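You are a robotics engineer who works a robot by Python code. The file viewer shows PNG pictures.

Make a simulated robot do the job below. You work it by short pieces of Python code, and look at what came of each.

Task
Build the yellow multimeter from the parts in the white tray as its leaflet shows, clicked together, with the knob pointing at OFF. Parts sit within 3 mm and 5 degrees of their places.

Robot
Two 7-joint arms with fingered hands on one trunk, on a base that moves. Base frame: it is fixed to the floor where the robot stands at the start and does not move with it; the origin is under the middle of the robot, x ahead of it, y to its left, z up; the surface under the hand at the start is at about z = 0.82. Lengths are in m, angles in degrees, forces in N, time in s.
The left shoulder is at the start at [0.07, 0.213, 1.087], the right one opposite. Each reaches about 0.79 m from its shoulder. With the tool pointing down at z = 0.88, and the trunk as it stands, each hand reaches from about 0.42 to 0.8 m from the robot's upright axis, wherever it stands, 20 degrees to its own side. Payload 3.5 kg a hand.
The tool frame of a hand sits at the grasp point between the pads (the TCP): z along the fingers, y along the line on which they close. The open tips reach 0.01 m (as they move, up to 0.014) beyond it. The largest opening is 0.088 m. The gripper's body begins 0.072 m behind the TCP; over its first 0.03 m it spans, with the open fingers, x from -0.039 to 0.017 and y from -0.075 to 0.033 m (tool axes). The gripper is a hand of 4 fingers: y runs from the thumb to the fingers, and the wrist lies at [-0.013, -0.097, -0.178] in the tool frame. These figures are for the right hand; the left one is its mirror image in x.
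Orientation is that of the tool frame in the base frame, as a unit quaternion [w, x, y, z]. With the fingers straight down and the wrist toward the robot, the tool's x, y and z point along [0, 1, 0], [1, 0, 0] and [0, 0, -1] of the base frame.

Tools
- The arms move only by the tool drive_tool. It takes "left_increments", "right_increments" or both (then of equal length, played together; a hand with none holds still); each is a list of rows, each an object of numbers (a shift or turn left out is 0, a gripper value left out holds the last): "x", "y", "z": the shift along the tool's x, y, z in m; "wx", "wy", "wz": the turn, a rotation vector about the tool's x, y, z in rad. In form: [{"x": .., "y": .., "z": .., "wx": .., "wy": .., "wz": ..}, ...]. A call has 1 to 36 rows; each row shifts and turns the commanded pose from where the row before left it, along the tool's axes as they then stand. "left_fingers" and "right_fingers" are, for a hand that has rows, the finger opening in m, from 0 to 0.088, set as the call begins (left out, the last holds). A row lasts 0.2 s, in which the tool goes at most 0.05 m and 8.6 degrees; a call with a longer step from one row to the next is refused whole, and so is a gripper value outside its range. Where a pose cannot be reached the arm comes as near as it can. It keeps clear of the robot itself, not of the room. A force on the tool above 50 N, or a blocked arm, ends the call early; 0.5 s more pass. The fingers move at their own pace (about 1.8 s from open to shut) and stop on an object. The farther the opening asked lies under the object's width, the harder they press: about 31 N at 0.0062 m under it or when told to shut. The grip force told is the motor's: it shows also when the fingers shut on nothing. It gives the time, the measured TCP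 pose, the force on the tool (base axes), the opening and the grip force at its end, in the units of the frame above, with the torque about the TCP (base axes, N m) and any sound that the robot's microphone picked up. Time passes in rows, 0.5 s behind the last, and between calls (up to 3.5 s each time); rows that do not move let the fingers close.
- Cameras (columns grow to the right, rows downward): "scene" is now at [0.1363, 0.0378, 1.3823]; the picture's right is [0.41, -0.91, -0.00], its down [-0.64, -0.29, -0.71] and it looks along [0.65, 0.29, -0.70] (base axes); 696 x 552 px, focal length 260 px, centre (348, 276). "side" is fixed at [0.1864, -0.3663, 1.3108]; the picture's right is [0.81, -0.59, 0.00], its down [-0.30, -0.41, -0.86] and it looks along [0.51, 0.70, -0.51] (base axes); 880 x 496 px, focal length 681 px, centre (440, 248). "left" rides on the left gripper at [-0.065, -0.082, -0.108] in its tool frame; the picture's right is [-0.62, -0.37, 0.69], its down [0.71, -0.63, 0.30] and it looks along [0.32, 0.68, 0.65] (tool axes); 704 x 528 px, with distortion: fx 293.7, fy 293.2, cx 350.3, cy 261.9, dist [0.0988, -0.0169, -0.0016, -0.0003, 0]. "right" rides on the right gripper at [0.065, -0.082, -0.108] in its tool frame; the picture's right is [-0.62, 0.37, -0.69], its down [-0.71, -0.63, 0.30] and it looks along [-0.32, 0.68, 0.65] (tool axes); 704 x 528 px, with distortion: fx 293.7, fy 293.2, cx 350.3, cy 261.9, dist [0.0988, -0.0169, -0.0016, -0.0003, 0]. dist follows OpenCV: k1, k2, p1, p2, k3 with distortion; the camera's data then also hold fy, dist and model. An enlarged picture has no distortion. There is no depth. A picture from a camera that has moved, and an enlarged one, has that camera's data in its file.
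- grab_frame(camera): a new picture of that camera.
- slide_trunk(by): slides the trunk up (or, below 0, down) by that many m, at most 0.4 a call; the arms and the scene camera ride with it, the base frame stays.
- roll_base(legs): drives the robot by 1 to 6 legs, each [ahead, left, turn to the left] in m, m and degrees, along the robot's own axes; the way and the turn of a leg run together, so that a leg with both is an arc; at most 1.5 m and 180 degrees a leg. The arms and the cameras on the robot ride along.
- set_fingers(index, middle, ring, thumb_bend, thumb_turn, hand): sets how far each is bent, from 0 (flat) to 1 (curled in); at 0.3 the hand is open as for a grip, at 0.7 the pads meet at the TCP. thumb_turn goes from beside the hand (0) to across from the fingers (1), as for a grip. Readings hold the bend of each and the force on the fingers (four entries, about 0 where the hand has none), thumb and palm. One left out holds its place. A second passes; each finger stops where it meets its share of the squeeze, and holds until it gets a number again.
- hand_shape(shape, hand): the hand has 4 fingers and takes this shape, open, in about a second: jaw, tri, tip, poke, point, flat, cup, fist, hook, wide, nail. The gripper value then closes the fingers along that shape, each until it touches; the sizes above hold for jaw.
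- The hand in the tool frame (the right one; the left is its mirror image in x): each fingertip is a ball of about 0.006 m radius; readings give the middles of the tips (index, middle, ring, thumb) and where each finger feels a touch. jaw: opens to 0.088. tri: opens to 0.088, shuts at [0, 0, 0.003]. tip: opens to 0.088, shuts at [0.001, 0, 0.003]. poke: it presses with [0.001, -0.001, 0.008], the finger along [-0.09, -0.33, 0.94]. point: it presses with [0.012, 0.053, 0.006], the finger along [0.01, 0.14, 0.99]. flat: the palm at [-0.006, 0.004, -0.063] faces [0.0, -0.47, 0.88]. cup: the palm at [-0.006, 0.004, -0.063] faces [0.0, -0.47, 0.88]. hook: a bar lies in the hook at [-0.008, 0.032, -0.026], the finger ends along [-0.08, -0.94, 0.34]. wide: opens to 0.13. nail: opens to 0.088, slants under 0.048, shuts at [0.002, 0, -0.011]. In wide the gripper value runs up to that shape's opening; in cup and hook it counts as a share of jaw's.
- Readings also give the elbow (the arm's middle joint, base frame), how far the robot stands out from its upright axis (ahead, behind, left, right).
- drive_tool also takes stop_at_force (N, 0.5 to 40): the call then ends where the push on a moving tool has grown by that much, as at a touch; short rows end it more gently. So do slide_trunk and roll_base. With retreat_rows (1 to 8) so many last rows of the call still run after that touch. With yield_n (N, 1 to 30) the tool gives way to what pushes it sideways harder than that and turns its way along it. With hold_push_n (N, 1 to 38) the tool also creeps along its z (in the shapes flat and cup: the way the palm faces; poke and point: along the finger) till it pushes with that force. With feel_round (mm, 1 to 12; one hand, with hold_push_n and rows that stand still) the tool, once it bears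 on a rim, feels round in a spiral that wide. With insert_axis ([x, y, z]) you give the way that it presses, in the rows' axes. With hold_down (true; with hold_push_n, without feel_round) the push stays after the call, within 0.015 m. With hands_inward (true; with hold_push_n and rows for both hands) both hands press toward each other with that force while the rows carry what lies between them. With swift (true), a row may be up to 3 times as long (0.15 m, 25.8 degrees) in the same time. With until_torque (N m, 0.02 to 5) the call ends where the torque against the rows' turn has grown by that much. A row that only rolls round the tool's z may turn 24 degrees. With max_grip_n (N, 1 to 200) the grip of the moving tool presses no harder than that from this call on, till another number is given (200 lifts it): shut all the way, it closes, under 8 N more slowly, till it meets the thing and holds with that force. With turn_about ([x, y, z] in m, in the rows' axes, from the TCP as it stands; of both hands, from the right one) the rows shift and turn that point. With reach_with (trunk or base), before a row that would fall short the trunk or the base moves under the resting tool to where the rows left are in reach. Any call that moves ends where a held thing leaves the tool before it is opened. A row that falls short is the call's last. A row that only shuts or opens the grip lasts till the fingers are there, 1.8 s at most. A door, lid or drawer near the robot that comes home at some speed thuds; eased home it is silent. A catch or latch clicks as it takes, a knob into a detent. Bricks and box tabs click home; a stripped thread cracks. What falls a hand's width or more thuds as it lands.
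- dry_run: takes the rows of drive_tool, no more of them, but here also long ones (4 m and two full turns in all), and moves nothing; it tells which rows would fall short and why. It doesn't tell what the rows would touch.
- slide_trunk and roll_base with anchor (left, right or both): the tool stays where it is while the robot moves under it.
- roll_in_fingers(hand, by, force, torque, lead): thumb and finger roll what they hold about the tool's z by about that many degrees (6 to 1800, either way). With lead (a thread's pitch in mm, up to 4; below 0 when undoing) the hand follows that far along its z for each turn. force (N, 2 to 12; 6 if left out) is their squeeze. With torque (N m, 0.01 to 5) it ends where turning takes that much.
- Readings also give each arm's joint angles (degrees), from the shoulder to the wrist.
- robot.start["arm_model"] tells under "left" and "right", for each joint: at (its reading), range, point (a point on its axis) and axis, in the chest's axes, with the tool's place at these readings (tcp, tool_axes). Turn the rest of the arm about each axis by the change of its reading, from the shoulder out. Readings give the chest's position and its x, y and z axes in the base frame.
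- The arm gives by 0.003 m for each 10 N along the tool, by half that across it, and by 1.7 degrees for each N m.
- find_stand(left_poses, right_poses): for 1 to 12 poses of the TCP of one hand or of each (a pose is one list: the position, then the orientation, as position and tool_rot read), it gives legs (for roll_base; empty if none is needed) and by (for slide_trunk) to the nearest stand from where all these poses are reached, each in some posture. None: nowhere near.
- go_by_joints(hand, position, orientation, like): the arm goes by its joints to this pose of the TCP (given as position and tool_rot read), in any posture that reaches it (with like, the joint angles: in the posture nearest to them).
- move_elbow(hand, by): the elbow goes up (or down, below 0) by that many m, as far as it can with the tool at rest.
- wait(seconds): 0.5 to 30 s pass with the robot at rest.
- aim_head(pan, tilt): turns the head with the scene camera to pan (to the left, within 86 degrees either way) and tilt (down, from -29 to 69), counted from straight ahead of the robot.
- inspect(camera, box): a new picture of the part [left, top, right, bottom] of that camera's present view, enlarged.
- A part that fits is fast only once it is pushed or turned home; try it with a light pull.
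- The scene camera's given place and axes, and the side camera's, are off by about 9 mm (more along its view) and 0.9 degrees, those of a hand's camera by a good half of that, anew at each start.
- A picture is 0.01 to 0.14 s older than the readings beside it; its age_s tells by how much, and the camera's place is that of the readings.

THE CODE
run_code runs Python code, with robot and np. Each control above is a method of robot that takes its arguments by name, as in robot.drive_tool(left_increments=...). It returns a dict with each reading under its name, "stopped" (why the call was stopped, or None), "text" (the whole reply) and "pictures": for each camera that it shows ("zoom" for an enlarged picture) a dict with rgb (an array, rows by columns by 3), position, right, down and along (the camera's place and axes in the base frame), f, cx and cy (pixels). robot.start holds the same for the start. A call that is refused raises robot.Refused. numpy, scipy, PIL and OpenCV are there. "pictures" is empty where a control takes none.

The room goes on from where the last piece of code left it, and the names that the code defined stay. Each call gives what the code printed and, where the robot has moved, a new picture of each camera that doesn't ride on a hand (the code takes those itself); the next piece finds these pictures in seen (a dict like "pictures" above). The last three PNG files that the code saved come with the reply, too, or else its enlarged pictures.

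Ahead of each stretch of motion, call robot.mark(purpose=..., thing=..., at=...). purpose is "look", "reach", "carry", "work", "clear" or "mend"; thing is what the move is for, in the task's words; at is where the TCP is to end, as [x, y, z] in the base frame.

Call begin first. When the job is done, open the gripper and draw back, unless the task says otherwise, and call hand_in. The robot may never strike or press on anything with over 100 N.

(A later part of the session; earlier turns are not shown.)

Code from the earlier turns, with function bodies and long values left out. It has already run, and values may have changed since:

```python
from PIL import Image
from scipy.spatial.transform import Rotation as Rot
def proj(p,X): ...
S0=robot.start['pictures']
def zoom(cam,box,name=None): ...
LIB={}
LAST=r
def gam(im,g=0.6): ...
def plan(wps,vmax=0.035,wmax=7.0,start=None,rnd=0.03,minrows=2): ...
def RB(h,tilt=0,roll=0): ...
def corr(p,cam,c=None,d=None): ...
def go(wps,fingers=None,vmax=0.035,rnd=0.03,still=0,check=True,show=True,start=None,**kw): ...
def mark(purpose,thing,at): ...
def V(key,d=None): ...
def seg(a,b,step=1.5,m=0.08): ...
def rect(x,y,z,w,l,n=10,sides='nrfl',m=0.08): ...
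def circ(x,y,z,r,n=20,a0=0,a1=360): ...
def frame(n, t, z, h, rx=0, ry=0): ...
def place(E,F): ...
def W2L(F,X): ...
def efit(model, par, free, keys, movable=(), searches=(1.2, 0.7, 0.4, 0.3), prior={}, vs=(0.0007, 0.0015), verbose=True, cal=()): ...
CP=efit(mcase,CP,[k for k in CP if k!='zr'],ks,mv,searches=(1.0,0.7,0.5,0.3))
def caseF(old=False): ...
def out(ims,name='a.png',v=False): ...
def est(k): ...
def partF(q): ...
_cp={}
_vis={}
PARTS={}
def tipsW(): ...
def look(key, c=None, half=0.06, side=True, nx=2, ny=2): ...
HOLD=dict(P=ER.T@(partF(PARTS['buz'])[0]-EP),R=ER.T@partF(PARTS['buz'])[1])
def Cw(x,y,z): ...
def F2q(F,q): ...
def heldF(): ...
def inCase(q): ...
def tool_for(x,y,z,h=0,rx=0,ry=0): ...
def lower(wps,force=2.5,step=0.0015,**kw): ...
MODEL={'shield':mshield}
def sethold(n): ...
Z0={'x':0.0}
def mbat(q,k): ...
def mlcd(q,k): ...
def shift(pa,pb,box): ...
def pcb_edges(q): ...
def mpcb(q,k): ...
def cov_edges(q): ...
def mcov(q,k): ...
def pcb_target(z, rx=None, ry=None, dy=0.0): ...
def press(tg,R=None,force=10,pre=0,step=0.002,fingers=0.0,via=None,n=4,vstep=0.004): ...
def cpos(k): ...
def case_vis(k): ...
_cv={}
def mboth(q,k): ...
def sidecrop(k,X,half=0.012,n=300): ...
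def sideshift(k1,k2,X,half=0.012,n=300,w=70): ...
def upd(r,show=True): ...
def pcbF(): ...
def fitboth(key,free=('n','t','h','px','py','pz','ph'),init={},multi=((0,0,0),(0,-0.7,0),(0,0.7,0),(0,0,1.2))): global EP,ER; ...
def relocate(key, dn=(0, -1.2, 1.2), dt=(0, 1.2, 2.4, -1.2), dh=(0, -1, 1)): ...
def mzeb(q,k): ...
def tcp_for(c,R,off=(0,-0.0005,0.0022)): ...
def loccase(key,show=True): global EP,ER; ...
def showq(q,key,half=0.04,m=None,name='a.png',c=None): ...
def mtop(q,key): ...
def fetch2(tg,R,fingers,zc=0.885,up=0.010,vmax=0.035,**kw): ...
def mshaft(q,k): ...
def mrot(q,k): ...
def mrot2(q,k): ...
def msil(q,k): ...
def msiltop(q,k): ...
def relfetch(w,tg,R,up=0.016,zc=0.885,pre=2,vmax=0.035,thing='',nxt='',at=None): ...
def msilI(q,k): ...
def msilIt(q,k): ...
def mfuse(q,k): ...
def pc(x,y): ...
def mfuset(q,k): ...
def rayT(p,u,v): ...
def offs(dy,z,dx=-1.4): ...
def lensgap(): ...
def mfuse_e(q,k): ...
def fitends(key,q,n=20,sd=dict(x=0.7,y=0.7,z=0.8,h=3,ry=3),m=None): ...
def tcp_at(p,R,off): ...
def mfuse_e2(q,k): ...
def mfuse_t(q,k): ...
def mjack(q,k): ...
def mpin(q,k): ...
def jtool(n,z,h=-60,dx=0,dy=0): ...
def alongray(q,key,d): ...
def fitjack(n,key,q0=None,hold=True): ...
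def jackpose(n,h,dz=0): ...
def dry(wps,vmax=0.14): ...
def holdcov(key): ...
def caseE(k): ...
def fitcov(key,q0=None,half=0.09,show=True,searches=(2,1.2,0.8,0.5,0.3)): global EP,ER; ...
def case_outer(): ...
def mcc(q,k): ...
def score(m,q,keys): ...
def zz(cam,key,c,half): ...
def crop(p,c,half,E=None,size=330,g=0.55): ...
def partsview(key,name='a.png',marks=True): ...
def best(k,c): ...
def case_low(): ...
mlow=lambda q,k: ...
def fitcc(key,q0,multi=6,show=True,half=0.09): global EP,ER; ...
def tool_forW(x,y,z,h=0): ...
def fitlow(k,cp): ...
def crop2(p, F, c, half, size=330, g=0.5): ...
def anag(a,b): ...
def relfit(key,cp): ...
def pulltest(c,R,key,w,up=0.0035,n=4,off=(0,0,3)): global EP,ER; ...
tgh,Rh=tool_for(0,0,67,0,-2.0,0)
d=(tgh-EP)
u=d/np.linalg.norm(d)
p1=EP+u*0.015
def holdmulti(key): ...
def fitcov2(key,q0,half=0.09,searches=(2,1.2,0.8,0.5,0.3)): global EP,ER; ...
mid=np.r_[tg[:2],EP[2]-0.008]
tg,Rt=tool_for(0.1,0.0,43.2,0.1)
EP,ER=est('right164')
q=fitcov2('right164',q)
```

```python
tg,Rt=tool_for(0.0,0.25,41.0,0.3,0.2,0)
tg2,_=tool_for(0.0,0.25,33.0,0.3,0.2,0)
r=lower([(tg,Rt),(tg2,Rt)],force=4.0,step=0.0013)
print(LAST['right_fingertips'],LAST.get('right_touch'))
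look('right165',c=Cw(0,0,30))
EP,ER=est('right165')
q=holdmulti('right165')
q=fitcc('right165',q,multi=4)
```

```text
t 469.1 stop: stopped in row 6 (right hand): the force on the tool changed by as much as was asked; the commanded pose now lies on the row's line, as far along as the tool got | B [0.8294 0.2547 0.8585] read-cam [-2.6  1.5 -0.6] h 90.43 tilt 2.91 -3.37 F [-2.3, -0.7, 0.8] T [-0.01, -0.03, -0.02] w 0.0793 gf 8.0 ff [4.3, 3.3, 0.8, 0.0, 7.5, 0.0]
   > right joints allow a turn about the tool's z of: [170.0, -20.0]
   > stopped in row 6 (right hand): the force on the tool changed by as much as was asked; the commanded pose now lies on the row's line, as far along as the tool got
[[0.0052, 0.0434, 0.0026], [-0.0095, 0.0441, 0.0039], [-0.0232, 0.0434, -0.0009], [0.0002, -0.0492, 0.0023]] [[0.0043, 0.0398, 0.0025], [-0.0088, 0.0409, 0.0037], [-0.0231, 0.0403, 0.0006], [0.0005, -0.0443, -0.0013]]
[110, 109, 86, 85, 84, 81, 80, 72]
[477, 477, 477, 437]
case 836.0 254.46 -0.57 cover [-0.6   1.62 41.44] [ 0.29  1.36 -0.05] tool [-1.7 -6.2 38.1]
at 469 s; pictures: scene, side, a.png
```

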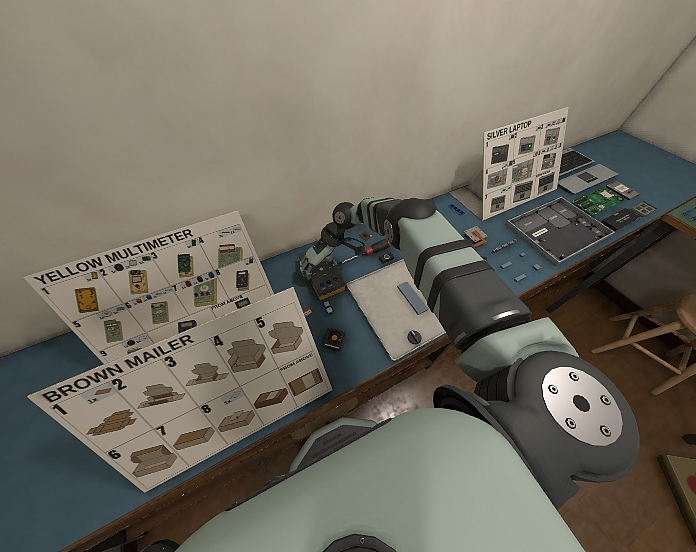

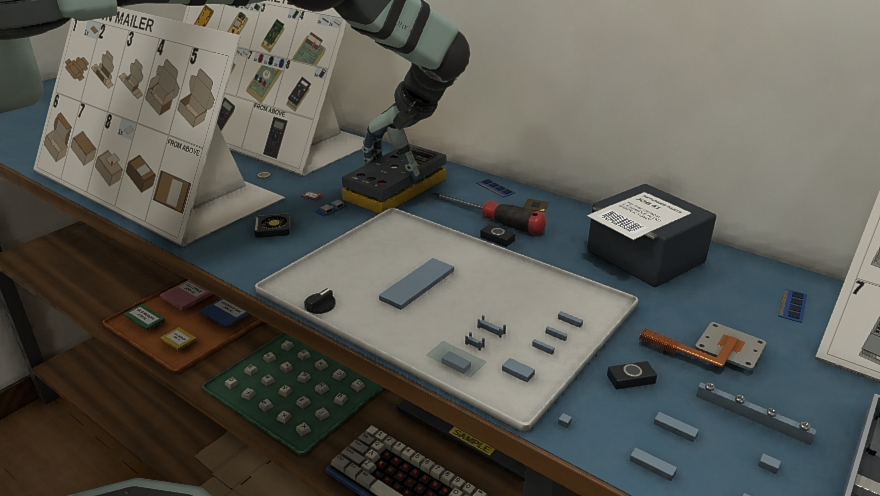

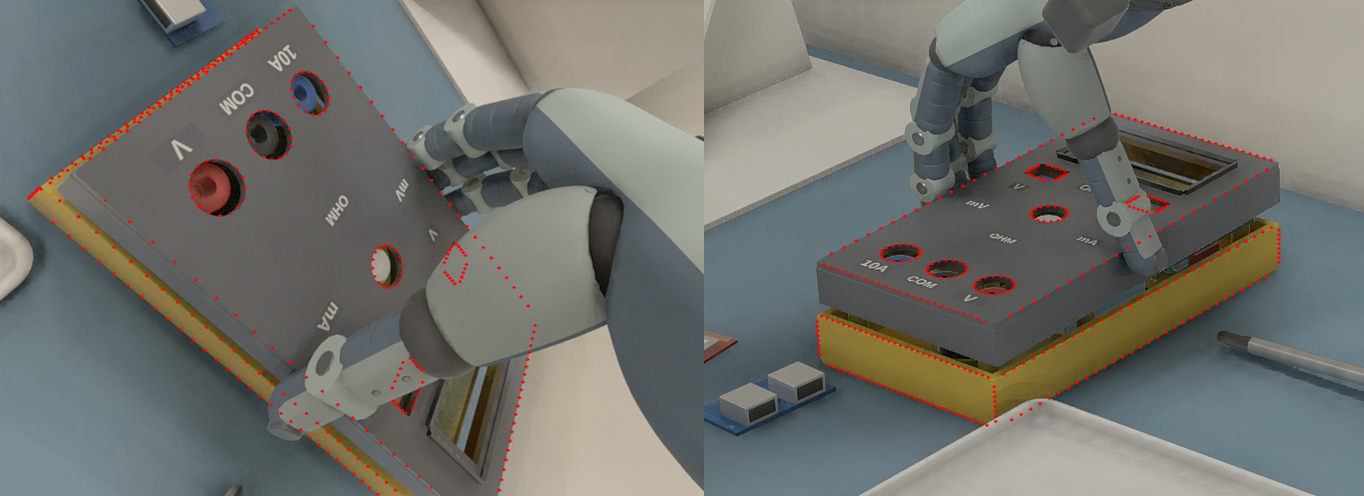

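```python
sethold('cov')
d=caseF()[1]@np.array([0.55,-1.55,0.0])/1000
r=go([(EP+d,ER)],vmax=0.001,rnd=0.0003,check=False,still=1,stop_at_force=4)
look('right166',c=Cw(0,0,30))
EP,ER=est('right166')
q=fitcc('right166',F2q(heldF(),PARTS['cov']),multi=4);sethold('cov')
```

```text
hold [-8.01 -1.44 -2.78]
t 470.8 stop: None | B [0.8281 0.2543 0.8579] read-cam [-1.4  1.2  0.1] h 90.24 tilt 3.01 -3.29 F [0.5, -0.3, -0.9] T [0.0, 0.01, 0.03] w 0.0795 gf 7.9 ff [4.1, 2.9, 0.6, 0.2, 7.2, 0.1]
   > right joints allow a turn about the tool's z of: [170.0, -20.0]
[301, 277, 276, 270]
case 836.02 254.29 -0.7 cover [ 1.05  0.74 39.51] [-0.51  0.16  0.04] tool [-0.9 -7.4 36.3]
hold [-8.22 -2.29 -2.64]
at 471 s; pictures: scene, side, a.png
```

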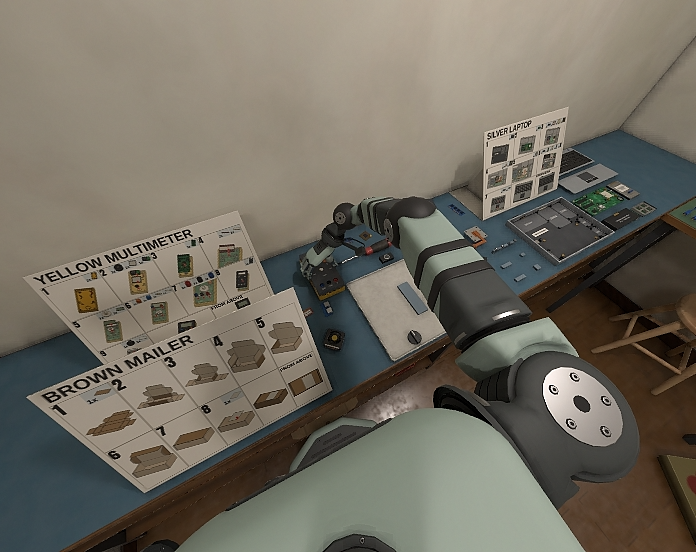

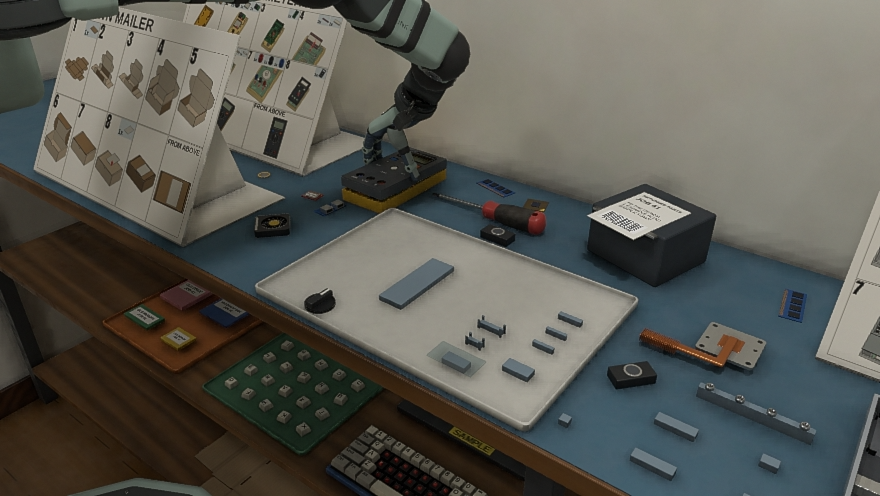

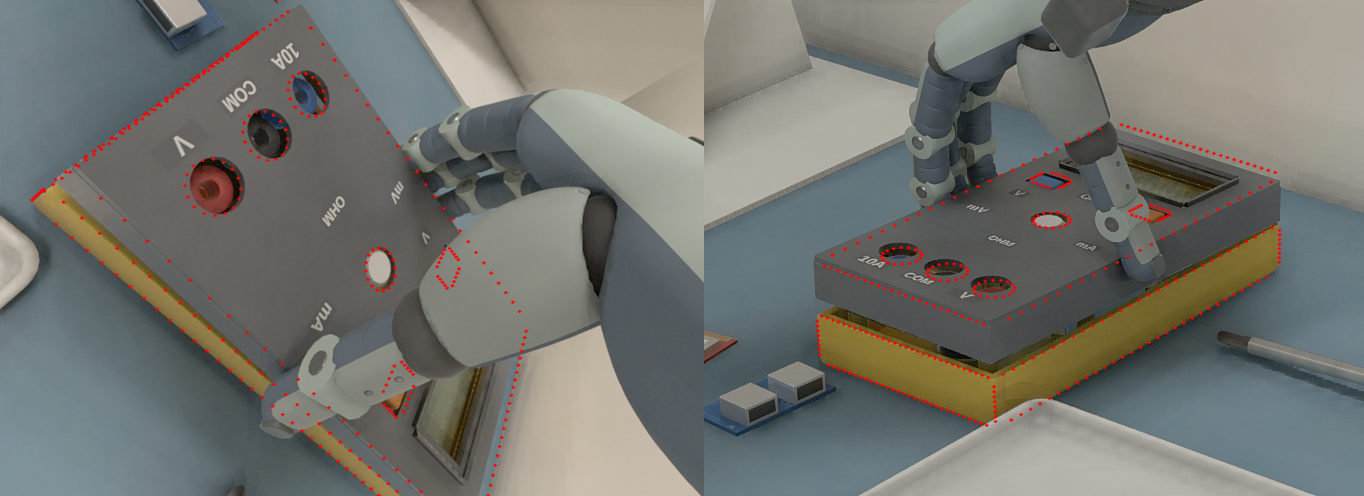

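```python
q0=F2q((Cw(0.2,0.5,39.6),caseF()[1]@Rot.from_euler('ZXY',[0,-2,0],degrees=True).as_matrix()),PARTS['cov'])
q=fitcc('right166',q0,multi=5);sethold('cov')
```

```text
[426, 425, 424, 424, 424]
case 835.93 254.43 -0.67 cover [ 0.27  0.56 39.55] [-0.53 -1.48  0.23] tool [-1.  -7.6 36.9]
hold [-8.29 -1.53 -2.07]
at 471 s; pictures: a.png
```

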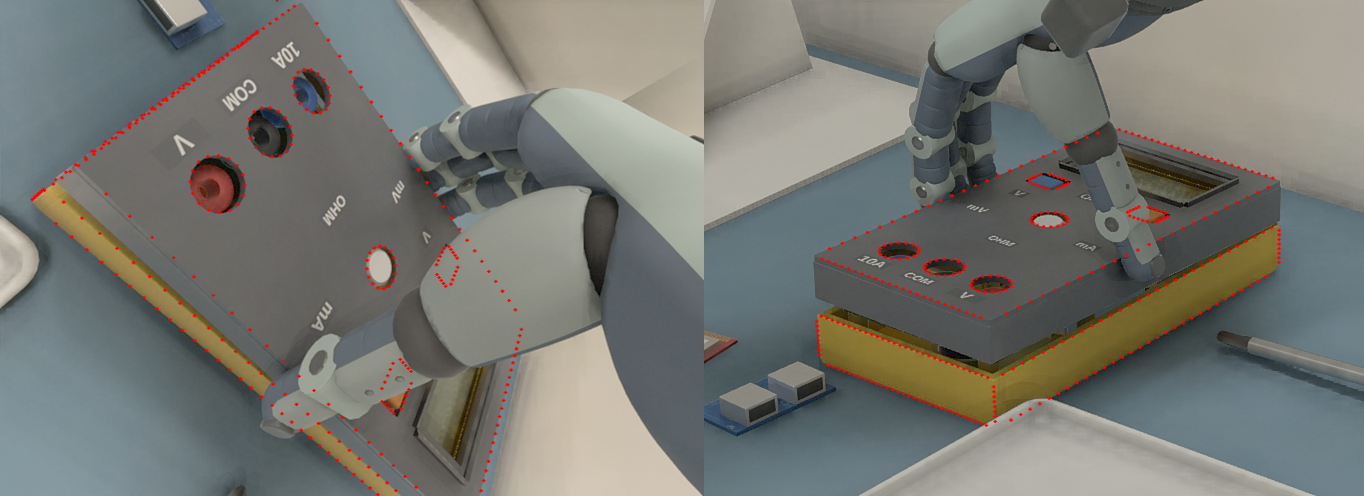

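```python
mark("work","dark cover",tool_for(0,0,36.1)[0])
tg,Rt=tool_for(0.2,0.1,39.2,0.15,-1.0,0.2)
tg2,_=tool_for(0.2,0.0,32.5,0.15,-1.0,0.2)
r=lower([(tg,Rt),(tg2,Rt)],force=5.0,step=0.0012)
print(LAST['right_fingertips'],LAST.get('right_touch'))
look('right167',c=Cw(0,0,30))
EP,ER=est('right167')
q0=F2q((Cw(0.0,0.0,36.8),caseF()[1]),PARTS['cov'])
q=fitcc('right167',q0,multi=6);sethold('cov')
```

```text
t 473.1 stop: stopped in row 9 (right hand): the force on the tool changed by as much as was asked; the commanded pose now lies on the row's line, as far along as the tool got | B [0.827  0.2559 0.8536] read-cam [-0.  -0.4  0. ] h 90.75 tilt 3.17 -3.72 F [-0.3, -0.7, 2.5] T [-0.04, -0.02, 0.01] w 0.0794 gf 8.0 ff [3.5, 3.0, 0.7, 0.1, 7.9, 0.1]
   > right joints allow a turn about the tool's z of: [170.0, -20.0]
   > stopped in row 9 (right hand): the force on the tool changed by as much as was asked; the commanded pose now lies on the row's line, as far along as the tool got
[[0.0042, 0.0422, 0.0032], [-0.0095, 0.0441, 0.0039], [-0.0232, 0.0434, -0.0009], [-0.0004, -0.0496, 0.0021]] [[0.0055, 0.0399, 0.0017], [-0.0093, 0.0401, 0.0039], [-0.0236, 0.0396, 0.0007], [-0.0003, -0.0436, -0.0011]]
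[438, 437, 436, 436, 434, 434]
case 835.93 254.37 -0.57 cover [-0.42  0.25 37.11] [ 0.28  0.07 -0.1 ] tool [-1.6 -8.1 33.8]
hold [-8.54 -1.6  -2.64]
at 473 s; pictures: scene, side, a.png
```

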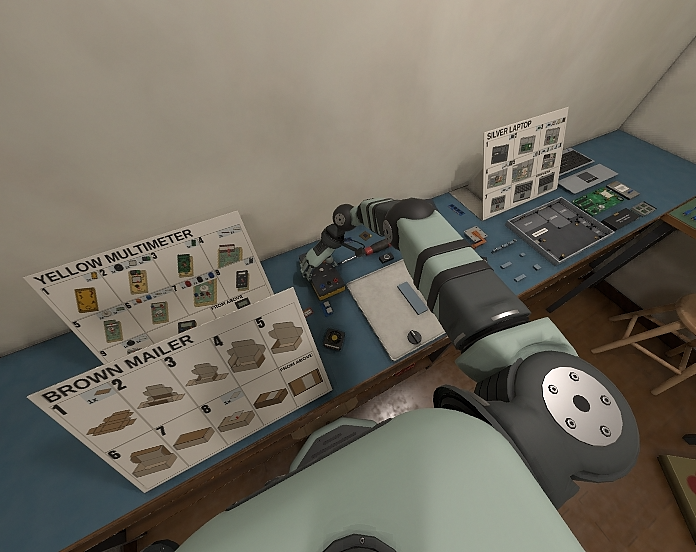

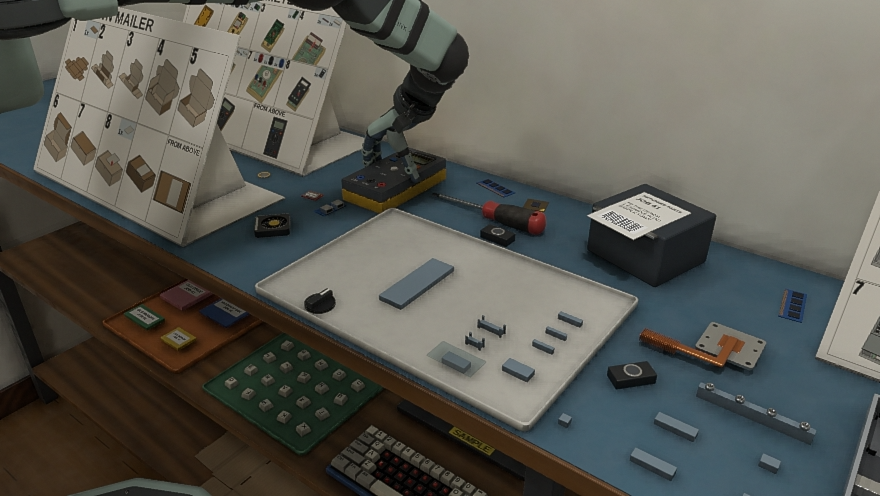

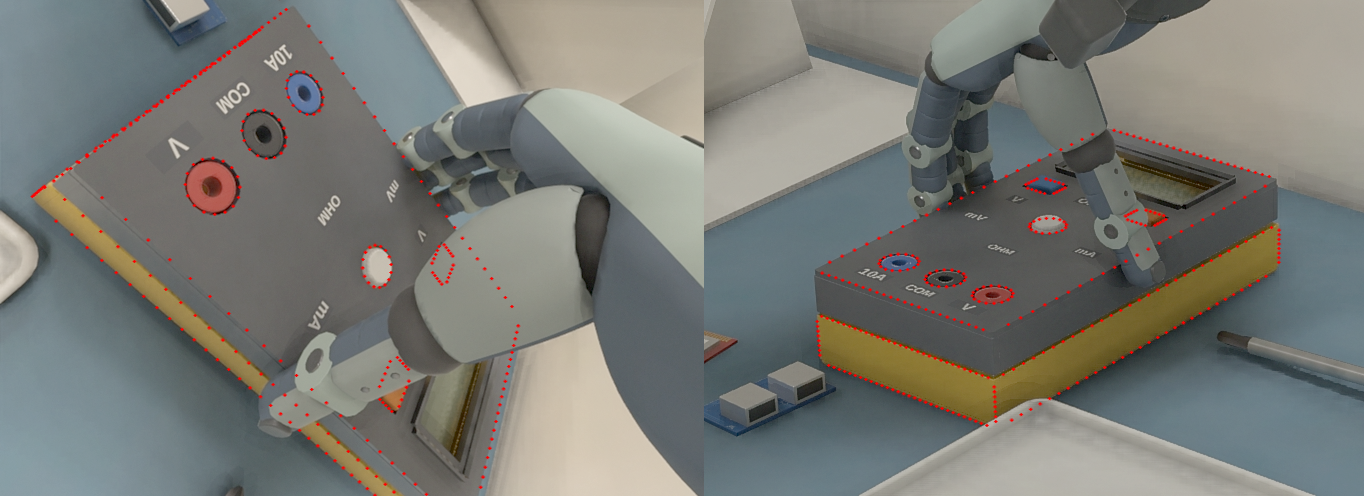

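```python
r=upd(robot.drive_tool(right_increments=[Z0]*7,hold_push_n=13))
print(LAST['right_fingertips'],LAST.get('right_touch'))
look('right168',c=Cw(0,0,30))
EP,ER=est('right168')
q0=F2q((Cw(0.0,0.0,36.3),caseF()[1]),PARTS['cov'])
q=fitcc('right168',q0,multi=5);sethold('cov')
```

```text
t 474.8 stop: None | B [0.8284 0.2556 0.8507] read-cam [ 0.   0.1 -0.9] h 90.80 tilt 3.13 -4.22 F [-2.3, -1.8, 12.4] T [0.0, -0.04, 0.0] w 0.0791 gf 8.0 ff [3.7, 2.9, 0.6, 0.0, 10.0, 0.0]
   > right joints allow a turn about the tool's z of: [170.0, -20.0]
   > heard: snap
[[0.0042, 0.0422, 0.0032], [-0.0095, 0.0441, 0.0039], [-0.0232, 0.0434, -0.0009], [0.0002, -0.0496, 0.0011]] [[0.0045, 0.0397, 0.0018], [-0.009, 0.0405, 0.0041], [-0.023, 0.039, 0.0014], [0.0009, -0.0448, -0.0045]]
[405, 404, 404, 404, 403]
case 836.2 254.63 -0.4 cover [ 0.07  0.22 35.88] [ 0.04  0.03 -0.1 ] tool [-1.4 -7.5 29.8]
hold [-8.12 -1.98 -5.37]
at 475 s; pictures: scene, side, a.png
```

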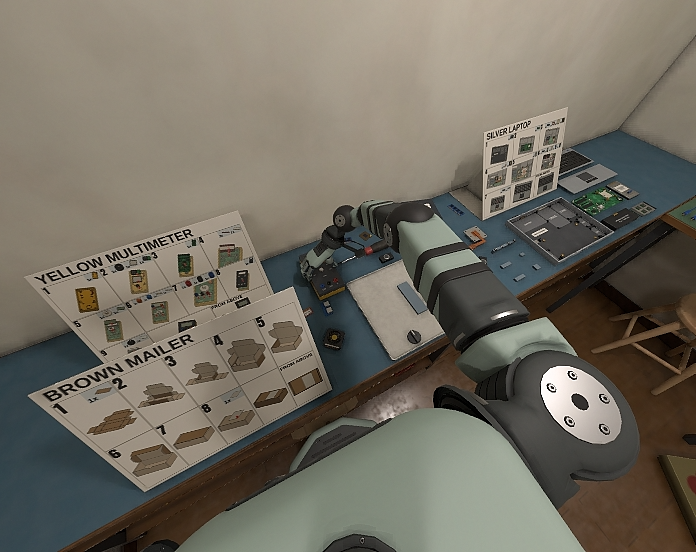

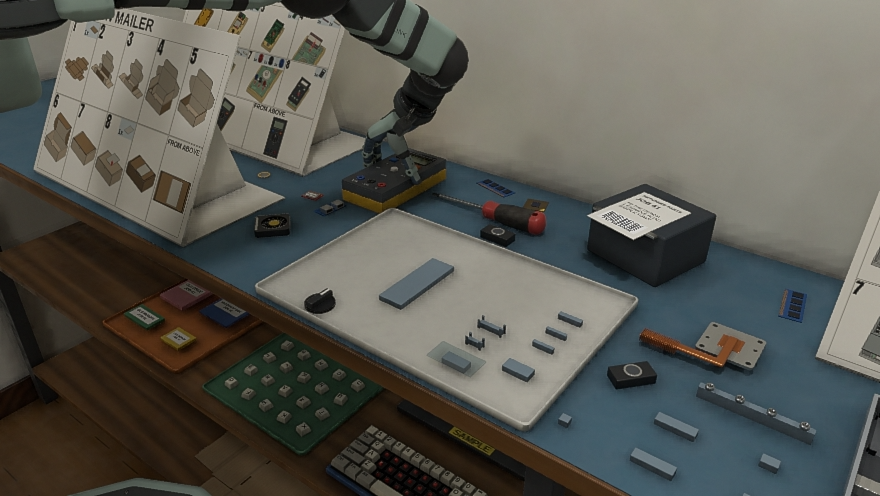

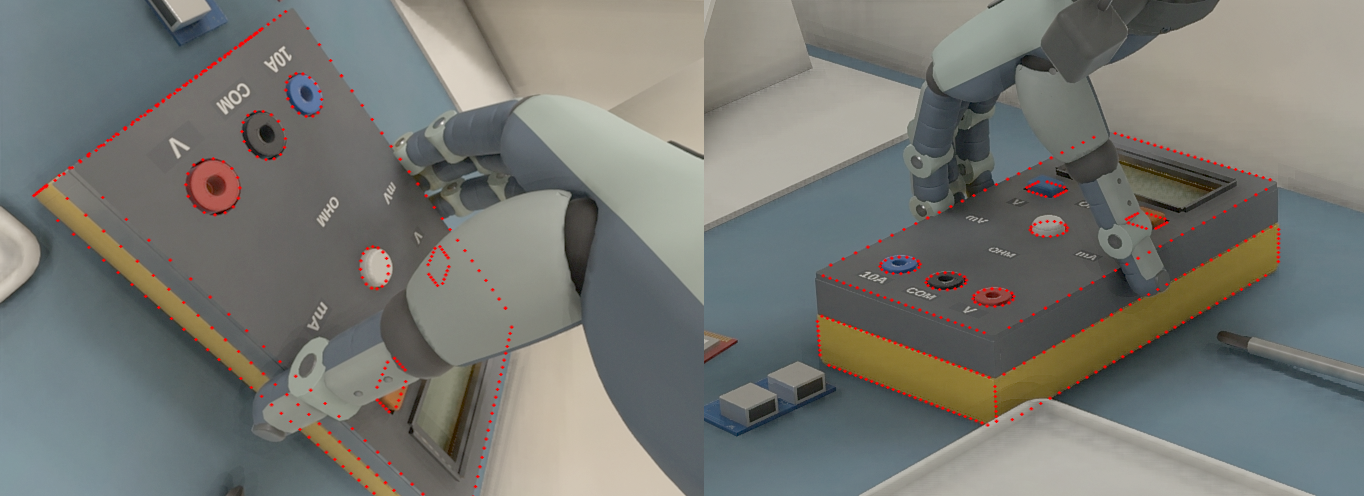

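```python
mark("clear","dark cover",EP+[0,0,0.03])
Rp=RB(90+CP['h'],0,-10)
rows=[dict(x=0.0,z=-0.002),dict(x=0.0,z=-0.001),Z0]+plan([(EP+[0,0,0.016],ER),(Cw(-6,6,60),Rp)],vmax=0.010,rnd=0.008,start=(EP+ER@np.array([0,0,-0.003]),ER))
r=upd(robot.drive_tool(right_increments=rows,right_fingers=0.100))
P,R=EP,ER; upd(robot.hand_shape(shape='tip',hand='right')); EP,ER=P,R
look('right169',c=Cw(0,0,30))
q0=F2q((Cw(0.0,0.0,36.0),caseF()[1]),PARTS['cov'])
q=fitcc('right169',q0,multi=3)
```

```text
t 477.0 stop: None | B [0.8417 0.2601 0.8744] read-cam [-0.8 -0.4  0.1] h 89.70 tilt -0.13 -9.51 F [-0.4, -0.2, 0.7] T [0.01, 0.0, 0.0] w 0.0979 gf 0.1 ff [0.0, 0.1, 0.0, 0.0, 0.0, 0.1]
   > right joints allow a turn about the tool's z of: [180.0, -30.0]
t 477.9 stop: None | B [0.8417 0.2603 0.8741] read-cam [-0.8 -0.3  0.2] h 89.71 tilt -0.11 -9.48 F [0.2, 0.1, 0.6] T [0.02, 0.0, 0.03] w 0.0814 gf 0.1 ff [0.0, 0.0, 0.1, 0.1, 0.1, 0.1]
[397, 395, 394]
case 836.19 254.69 -0.5 cover [-0.12  0.53 35.74] [ 0.16  0.04 -0.05] tool [-6.2  6.3 54.2]
at 481 s; pictures: scene, side, a.png
```

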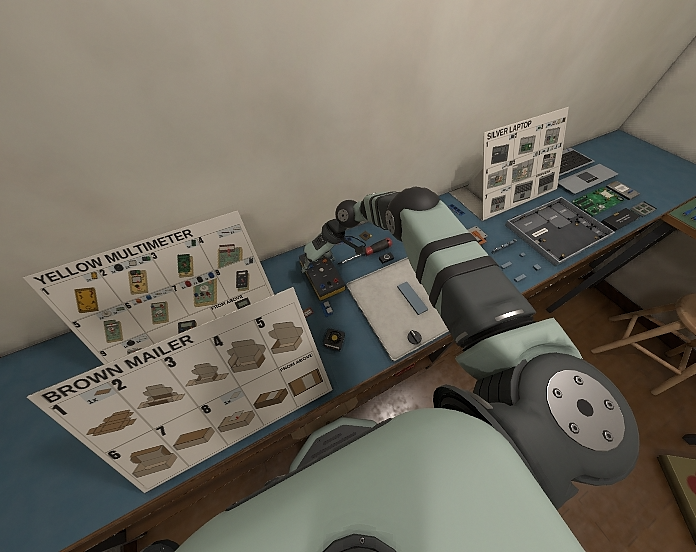

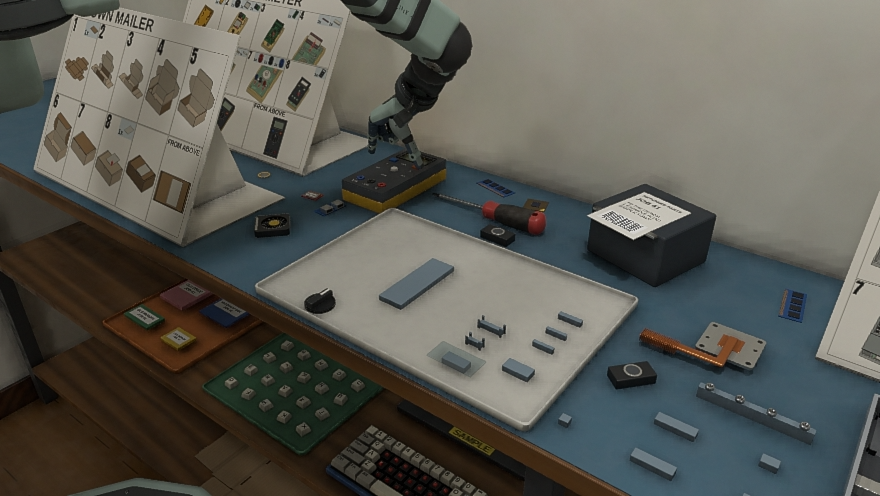

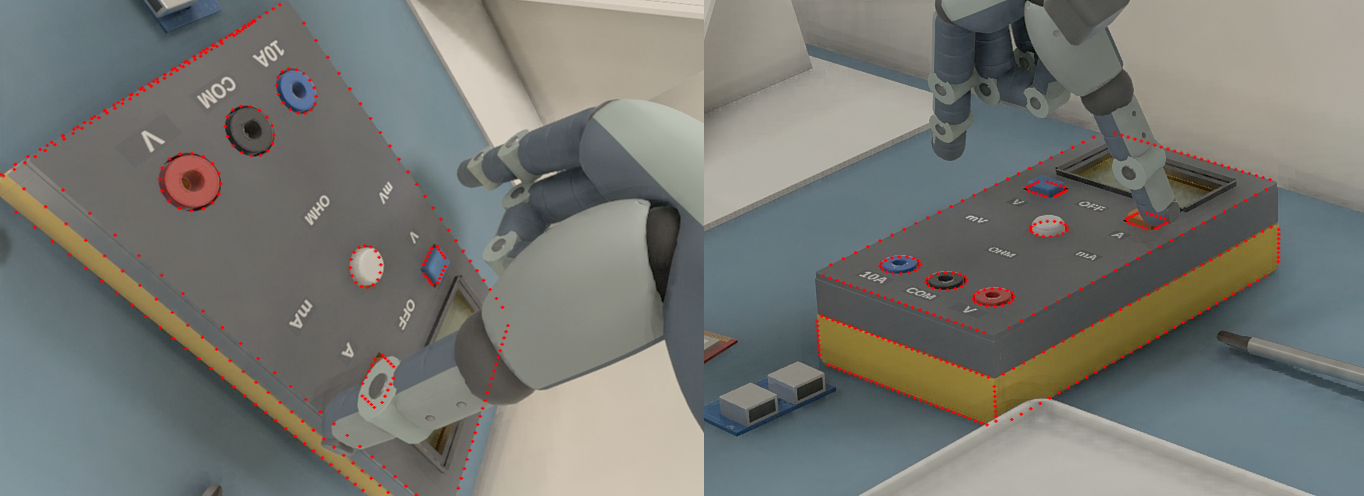

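```python
mark("mend","blue button",Cw(-13.5,23,49))
r=go([(Cw(-13.5,23,53),Rp)],fingers=0.010,vmax=0.004,rnd=0.002,still=1)
r=lower([(Cw(-13.5,23,45),Rp)],force=7,step=0.002)
print(LAST['right_fingertips'],LAST.get('right_touch'),[W2L(caseF(),t).round(1) for t in tipsW()])
look('right170',c=Cw(0,0,30))
a=zz('side','side170',Cw(-10,10,42),0.035);b=zz('right','right170',Cw(-15,24,42),0.03)
out([gam(a['rgb'],0.55)[:,90:790],gam(b['rgb'],0.55)[16:512]],'a.png')
```

```text
t 483.3 stop: None | B [0.8589 0.2672 0.8735] read-cam [-1.6 -0.5 -0.5] h 89.67 tilt 0.13 -9.81 F [-0.5, 0.0, -0.4] T [-0.03, 0.02, 0.02] w 0.0102 gf 0.1 ff [0.1, 0.0, 0.0, 0.0, 0.1, 0.1]
   > right joints allow a turn about the tool's z of: [170.0, -20.0]
t 485.2 stop: stopped in row 7 (right hand): the force on the tool changed by as much as was asked; the commanded pose now lies on the row's line, as far along as the tool got | B [0.8599 0.2675 0.8708] read-cam [-0.6  0.3 -0.1] h 89.72 tilt -0.13 -10.03 F [0.2, 0.2, 3.1] T [0.05, 0.02, -0.01] w 0.0097 gf 0.0 ff [3.0, 0.0, 0.1, 0.0, 0.0, 0.1]
   > right joints allow a turn about the tool's z of: [170.0, -20.0]
   > stopped in row 7 (right hand): the force on the tool changed by as much as was asked; the commanded pose now lies on the row's line, as far along as the tool got
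[[0.0015, 0.0115, 0.0027], [-0.0073, -0.003, -0.0403], [-0.0212, -0.0065, -0.0468], [0.0002, -0.0123, 0.0029]] [[0.0034, 0.0128, 0.0098], None, None, None] [array([-24.8,  22.3,  47.8]), array([-10.2,  23.5,  91.7]), array([ -6.7,  36.1, 100.5]), array([-1. , 23.8, 47.8])]
at 485 s; pictures: scene, side, a.png
```

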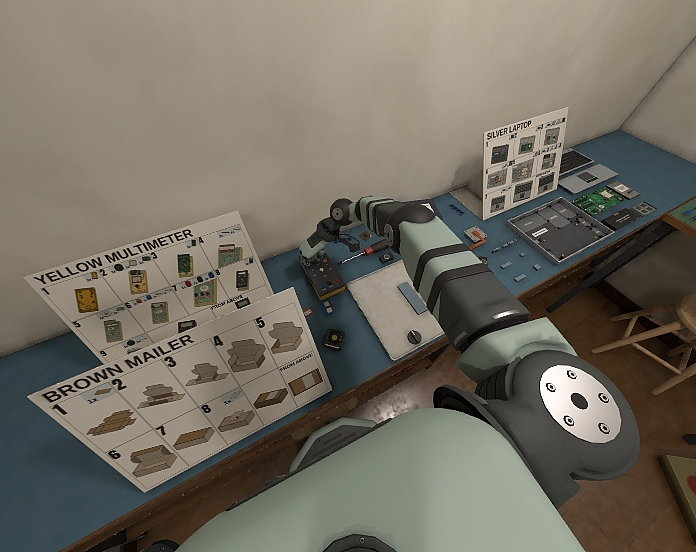

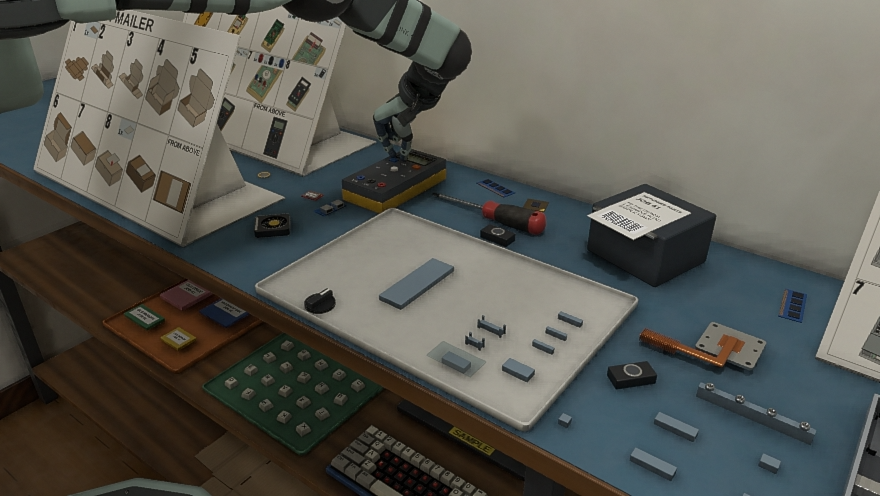

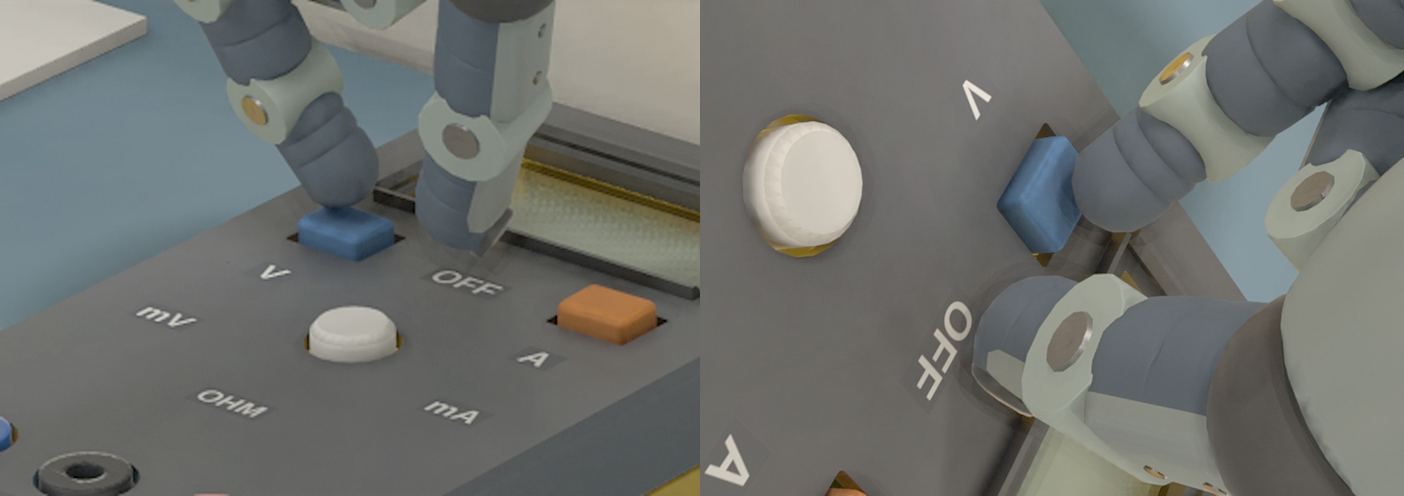

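```python
EP,ER=est('right170');print(W2L(caseF(),EP))
mark("mend","red jack",Cw(11.8,-60,46.5))
r=go([(EP+[0,0,0.005],Rp),(Cw(11.8,-60,55),Rp),(Cw(11.8,-60,52),Rp)],vmax=0.018,rnd=0.004)
look('right171',c=Cw(0,-30,30))
q=fitcc('right171',PARTS['cov'],multi=2,show=False)
d=Cw(11.8,-60,0)-EP;d[2]=0;tg=EP+0.8*d
r=lower([(tg-[0,0,0.002],Rp),(np.r_[tg[:2],0.820+0.041],Rp)],force=10,step=0.002)
print(LAST['right_fingertips'],LAST.get('right_touch'),[W2L(caseF(),t).round(1) for t in tipsW()])
look('right172',c=Cw(0,-30,30))
a=zz('side','side172',Cw(10,-59,42),0.035);b=zz('right','right172',Cw(10,-59,40),0.03)
out([gam(a['rgb'],0.55)[:,90:790],gam(b['rgb'],0.55)[16:512]],'a.png')
```

```text
[-13.3082  23.3355  50.7242]
t 487.4 stop: None | B [0.7755 0.2427 0.8716] read-cam [-2.6 -0.8 -0.4] h 89.53 tilt -0.04 -10.01 F [0.2, -1.6, -0.1] T [0.03, -0.01, -0.02] w 0.0076 gf 0.1 ff [0.0, 0.0, 0.0, 0.0, 0.0, 0.0]
   > right joints allow a turn about the tool's z of: [310.0, -130.0]
[434, 433]
case 836.35 254.68 -0.5 cover [ 0.12 -0.13 35.97] [ 0.28  0.   -0.02] tool [ 12.  -61.2  50.6]
t 489.2 stop: stopped in row 6 (right hand): the force on the tool changed by as much as was asked; the commanded pose now lies on the row's line, as far along as the tool got | B [0.7773 0.2426 0.8671] read-cam [-2.4 -0.1  1.2] h 89.53 tilt 0.09 -10.03 F [-0.2, -0.5, 1.4] T [-0.02, 0.01, 0.01] w 0.0076 gf 0.0 ff [0.0, 0.0, 0.1, 0.1, 1.9, 0.0]
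   > right joints allow a turn about the tool's z of: [320.0, -130.0]
   > stopped in row 6 (right hand): the force on the tool changed by as much as was asked; the commanded pose now lies on the row's line, as far along as the tool got
[[0.0009, 0.011, 0.0038], [-0.0073, -0.003, -0.0403], [-0.0212, -0.0065, -0.0468], [-0.0008, -0.0123, 0.0025]] [None, None, None, [0.0017, -0.0143, 0.0097]] [array([  1.3, -60.3,  43.8]), array([ 15.2, -59.9,  88.7]), array([ 18.7, -47.4,  97.5]), array([ 24.6, -58.8,  45.4])]
at 489 s; pictures: scene, side, a.png
```

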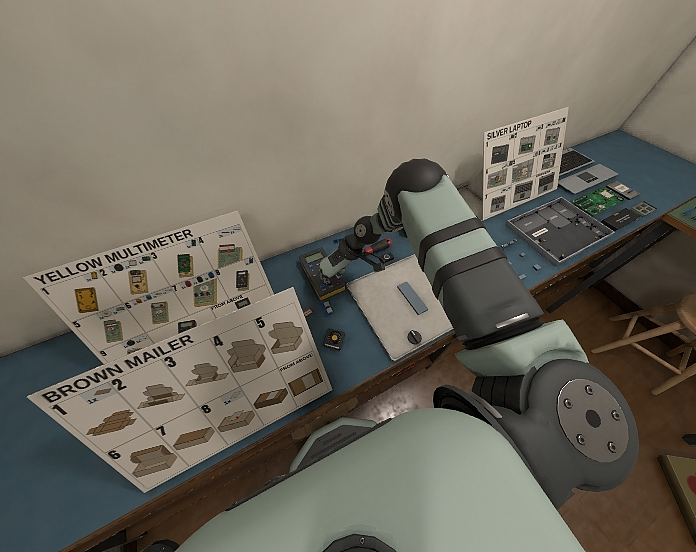

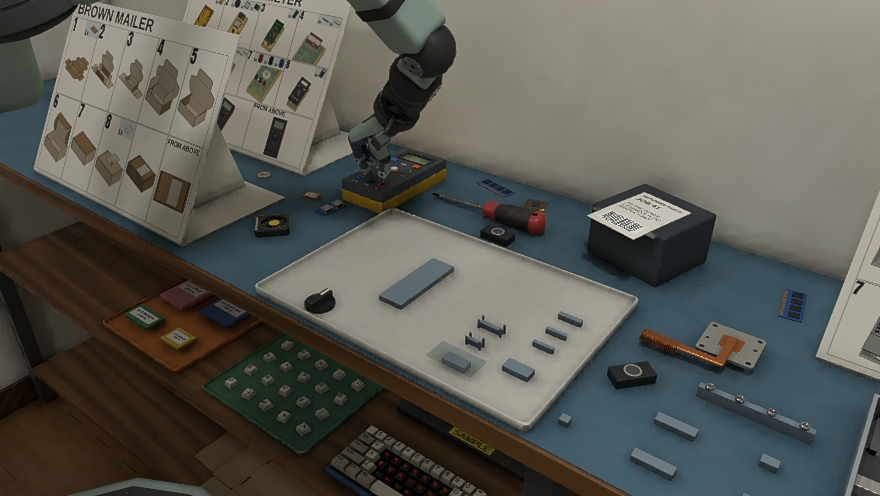

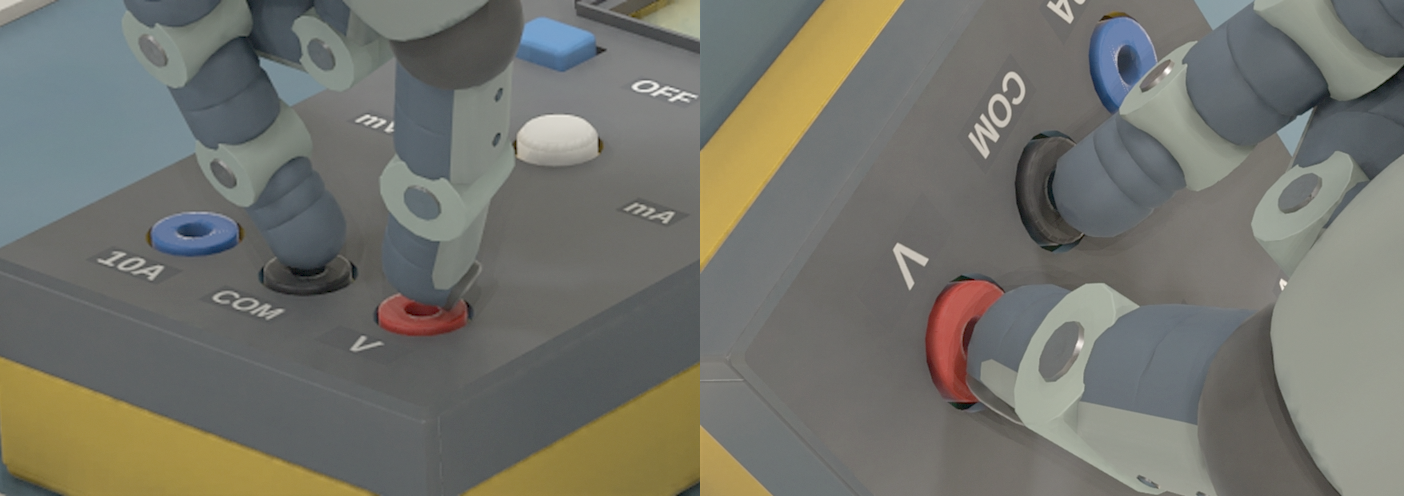

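```python
EP,ER=est('right172')
# origin: middle of the bar's top
def mknob(q,k):
    F=partF(q)
    if k not in _cp: _cp[k]=V(k)[0]['position']
    key=(k,'knob')
    if key not in _vis: _vis[key]=W2L(F,_cp[k])
    c=_vis[key];a=np.degrees(np.arctan2(c[1],c[0]));hb=q['hb']
    E=[rect(0,q['my'],0.05,q['mw'],q['ml'],8,'nrl',m=0.1),circ(0,0,-hb-q['hd'],q['R'],20,a-75,a+82)]
    D=np.vstack([circ(0,0,-hb-0.3,q['R']-0.25,18,a+95,a+265)])
    # drop far-rim points hidden by the bar
    X=D[:,:3]+(c-D[:,:3])*((-0.5-D[:,2])/(c[2]-D[:,2]))[:,None];X2=D[:,:3]+(c-D[:,:3])*((-hb/2-D[:,2])/(c[2]-D[:,2]))[:,None]
    if (k,'knobok') not in _vis: _vis[(k,'knobok')]=~(((abs(X[:,0])<7)&(abs(X[:,1])<20))|((abs(X2[:,0])<7)&(abs(X2[:,1])<20))|(abs(D[:,0])<7))
    E.append(D[_vis[(k,'knobok')]])
    sx=np.sign(c[0]);E.append(seg((sx*q['bw']/2,-14,-hb),(sx*q['bw']/2,14,-hb),10))
    e=np.array([c[0],c[2]]);e/=np.linalg.norm(e);nrm=np.array([-sx*e[1],abs(e[0])]);rho=q['rho']
    px,pz=-sx*(q['bw']/2-rho)+rho*nrm[0],-rho+rho*nrm[1]
    E.append(seg((px,-14,pz),(px,14,pz),10))
    return place(np.vstack(E),F)
qk=dict(id='knob',x=-119,y=523.5,z=18.5,h=0,rx=0,ry=0,hb=9,hd=5.5,R=19,bw=10,rho=1.5,my=10.5,mw=3,ml=14.5)
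ks=['right125','side125','right126']
print([k for k in ks if k in LIB])
ims=[]
for k in ['right125','side123','right126']:
    c=partF(qk)[0]-[0,0,0.008];ims.append(crop(best(k,c),c,0.026,mknob(qk,k),size=460))
Image.fromarray(np.hstack(ims)).save('a.png')
```

```text
['right125', 'side125', 'right126']
at 489 s; pictures: a.png
```

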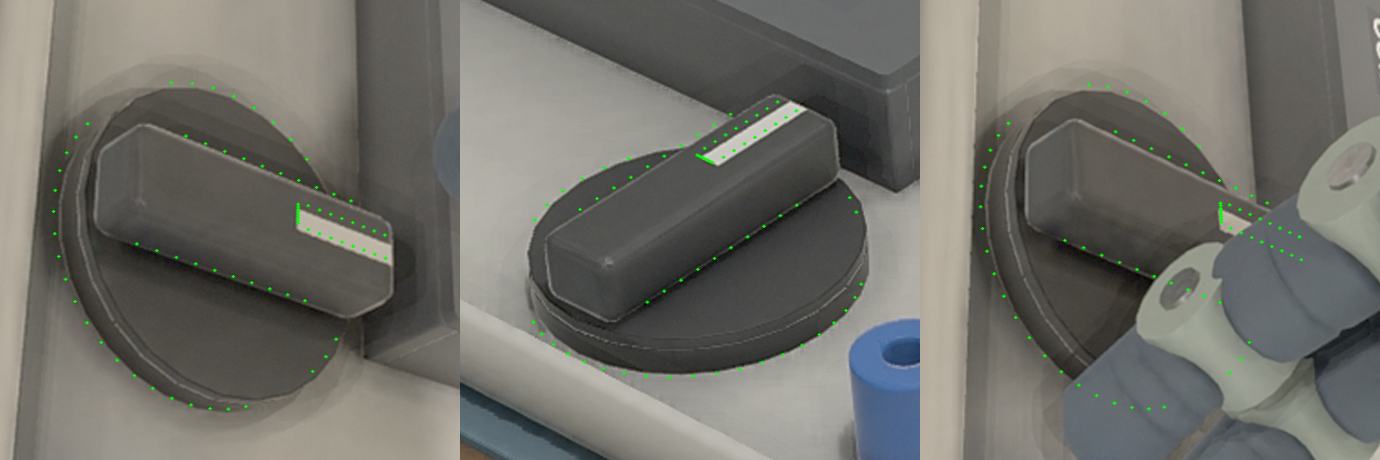

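```python
qk=efit(mknob,qk,['x','y','z','h','hb','hd','R','bw','my','mw'],['right125','side123','right126'],searches=(1.5,1.0,0.6,0.35),prior=dict(z=1.5,hb=1,hd=1,bw=1,my=1,mw=0.3))
ims=[]
for k in ['right125','side123']:
    c=partF(qk)[0]-[0,0,0.008];ims.append(crop(best(k,c),c,0.026,mknob(qk,k),size=460))
c=partF(qk)[0];u,v=proj(corr(S0['side'],'side'),c)[0]
LIB['side173']=[zoom('side',[u-73,v-41,u+74,v+42])]
qk=efit(mknob,qk,['x','y','h'],['side173'],searches=(2,1.5,1.0,0.6,0.35))
ims.append(crop(best('side173',c),c-[0,0,0.008],0.026,mknob(qk,'side173'),size=460))
Image.fromarray(np.hstack(ims)).save('a.png')
PARTS['knob']=qk;MODEL['knob']=mknob
```

```text
x=-118.62(0.11) y=524.06(0.14) z=18.15(0.15) h=-0.78(0.26) hb=8.64(0.15) hd=5.31(0.18) R=18.86(0.07) bw=10.15(0.14) my=10.02(0.11) mw=2.70(0.09)
   right125 inl 74/75 med 0.049 
   side123 inl 71/72 med 0.054 
   right126 inl 49/74 med 0.090 
x=-116.51(0.09) y=524.33(0.10) h=10.03(0.77)
   side173 inl 52/72 med 0.077
at 489 s; pictures: a.png
```

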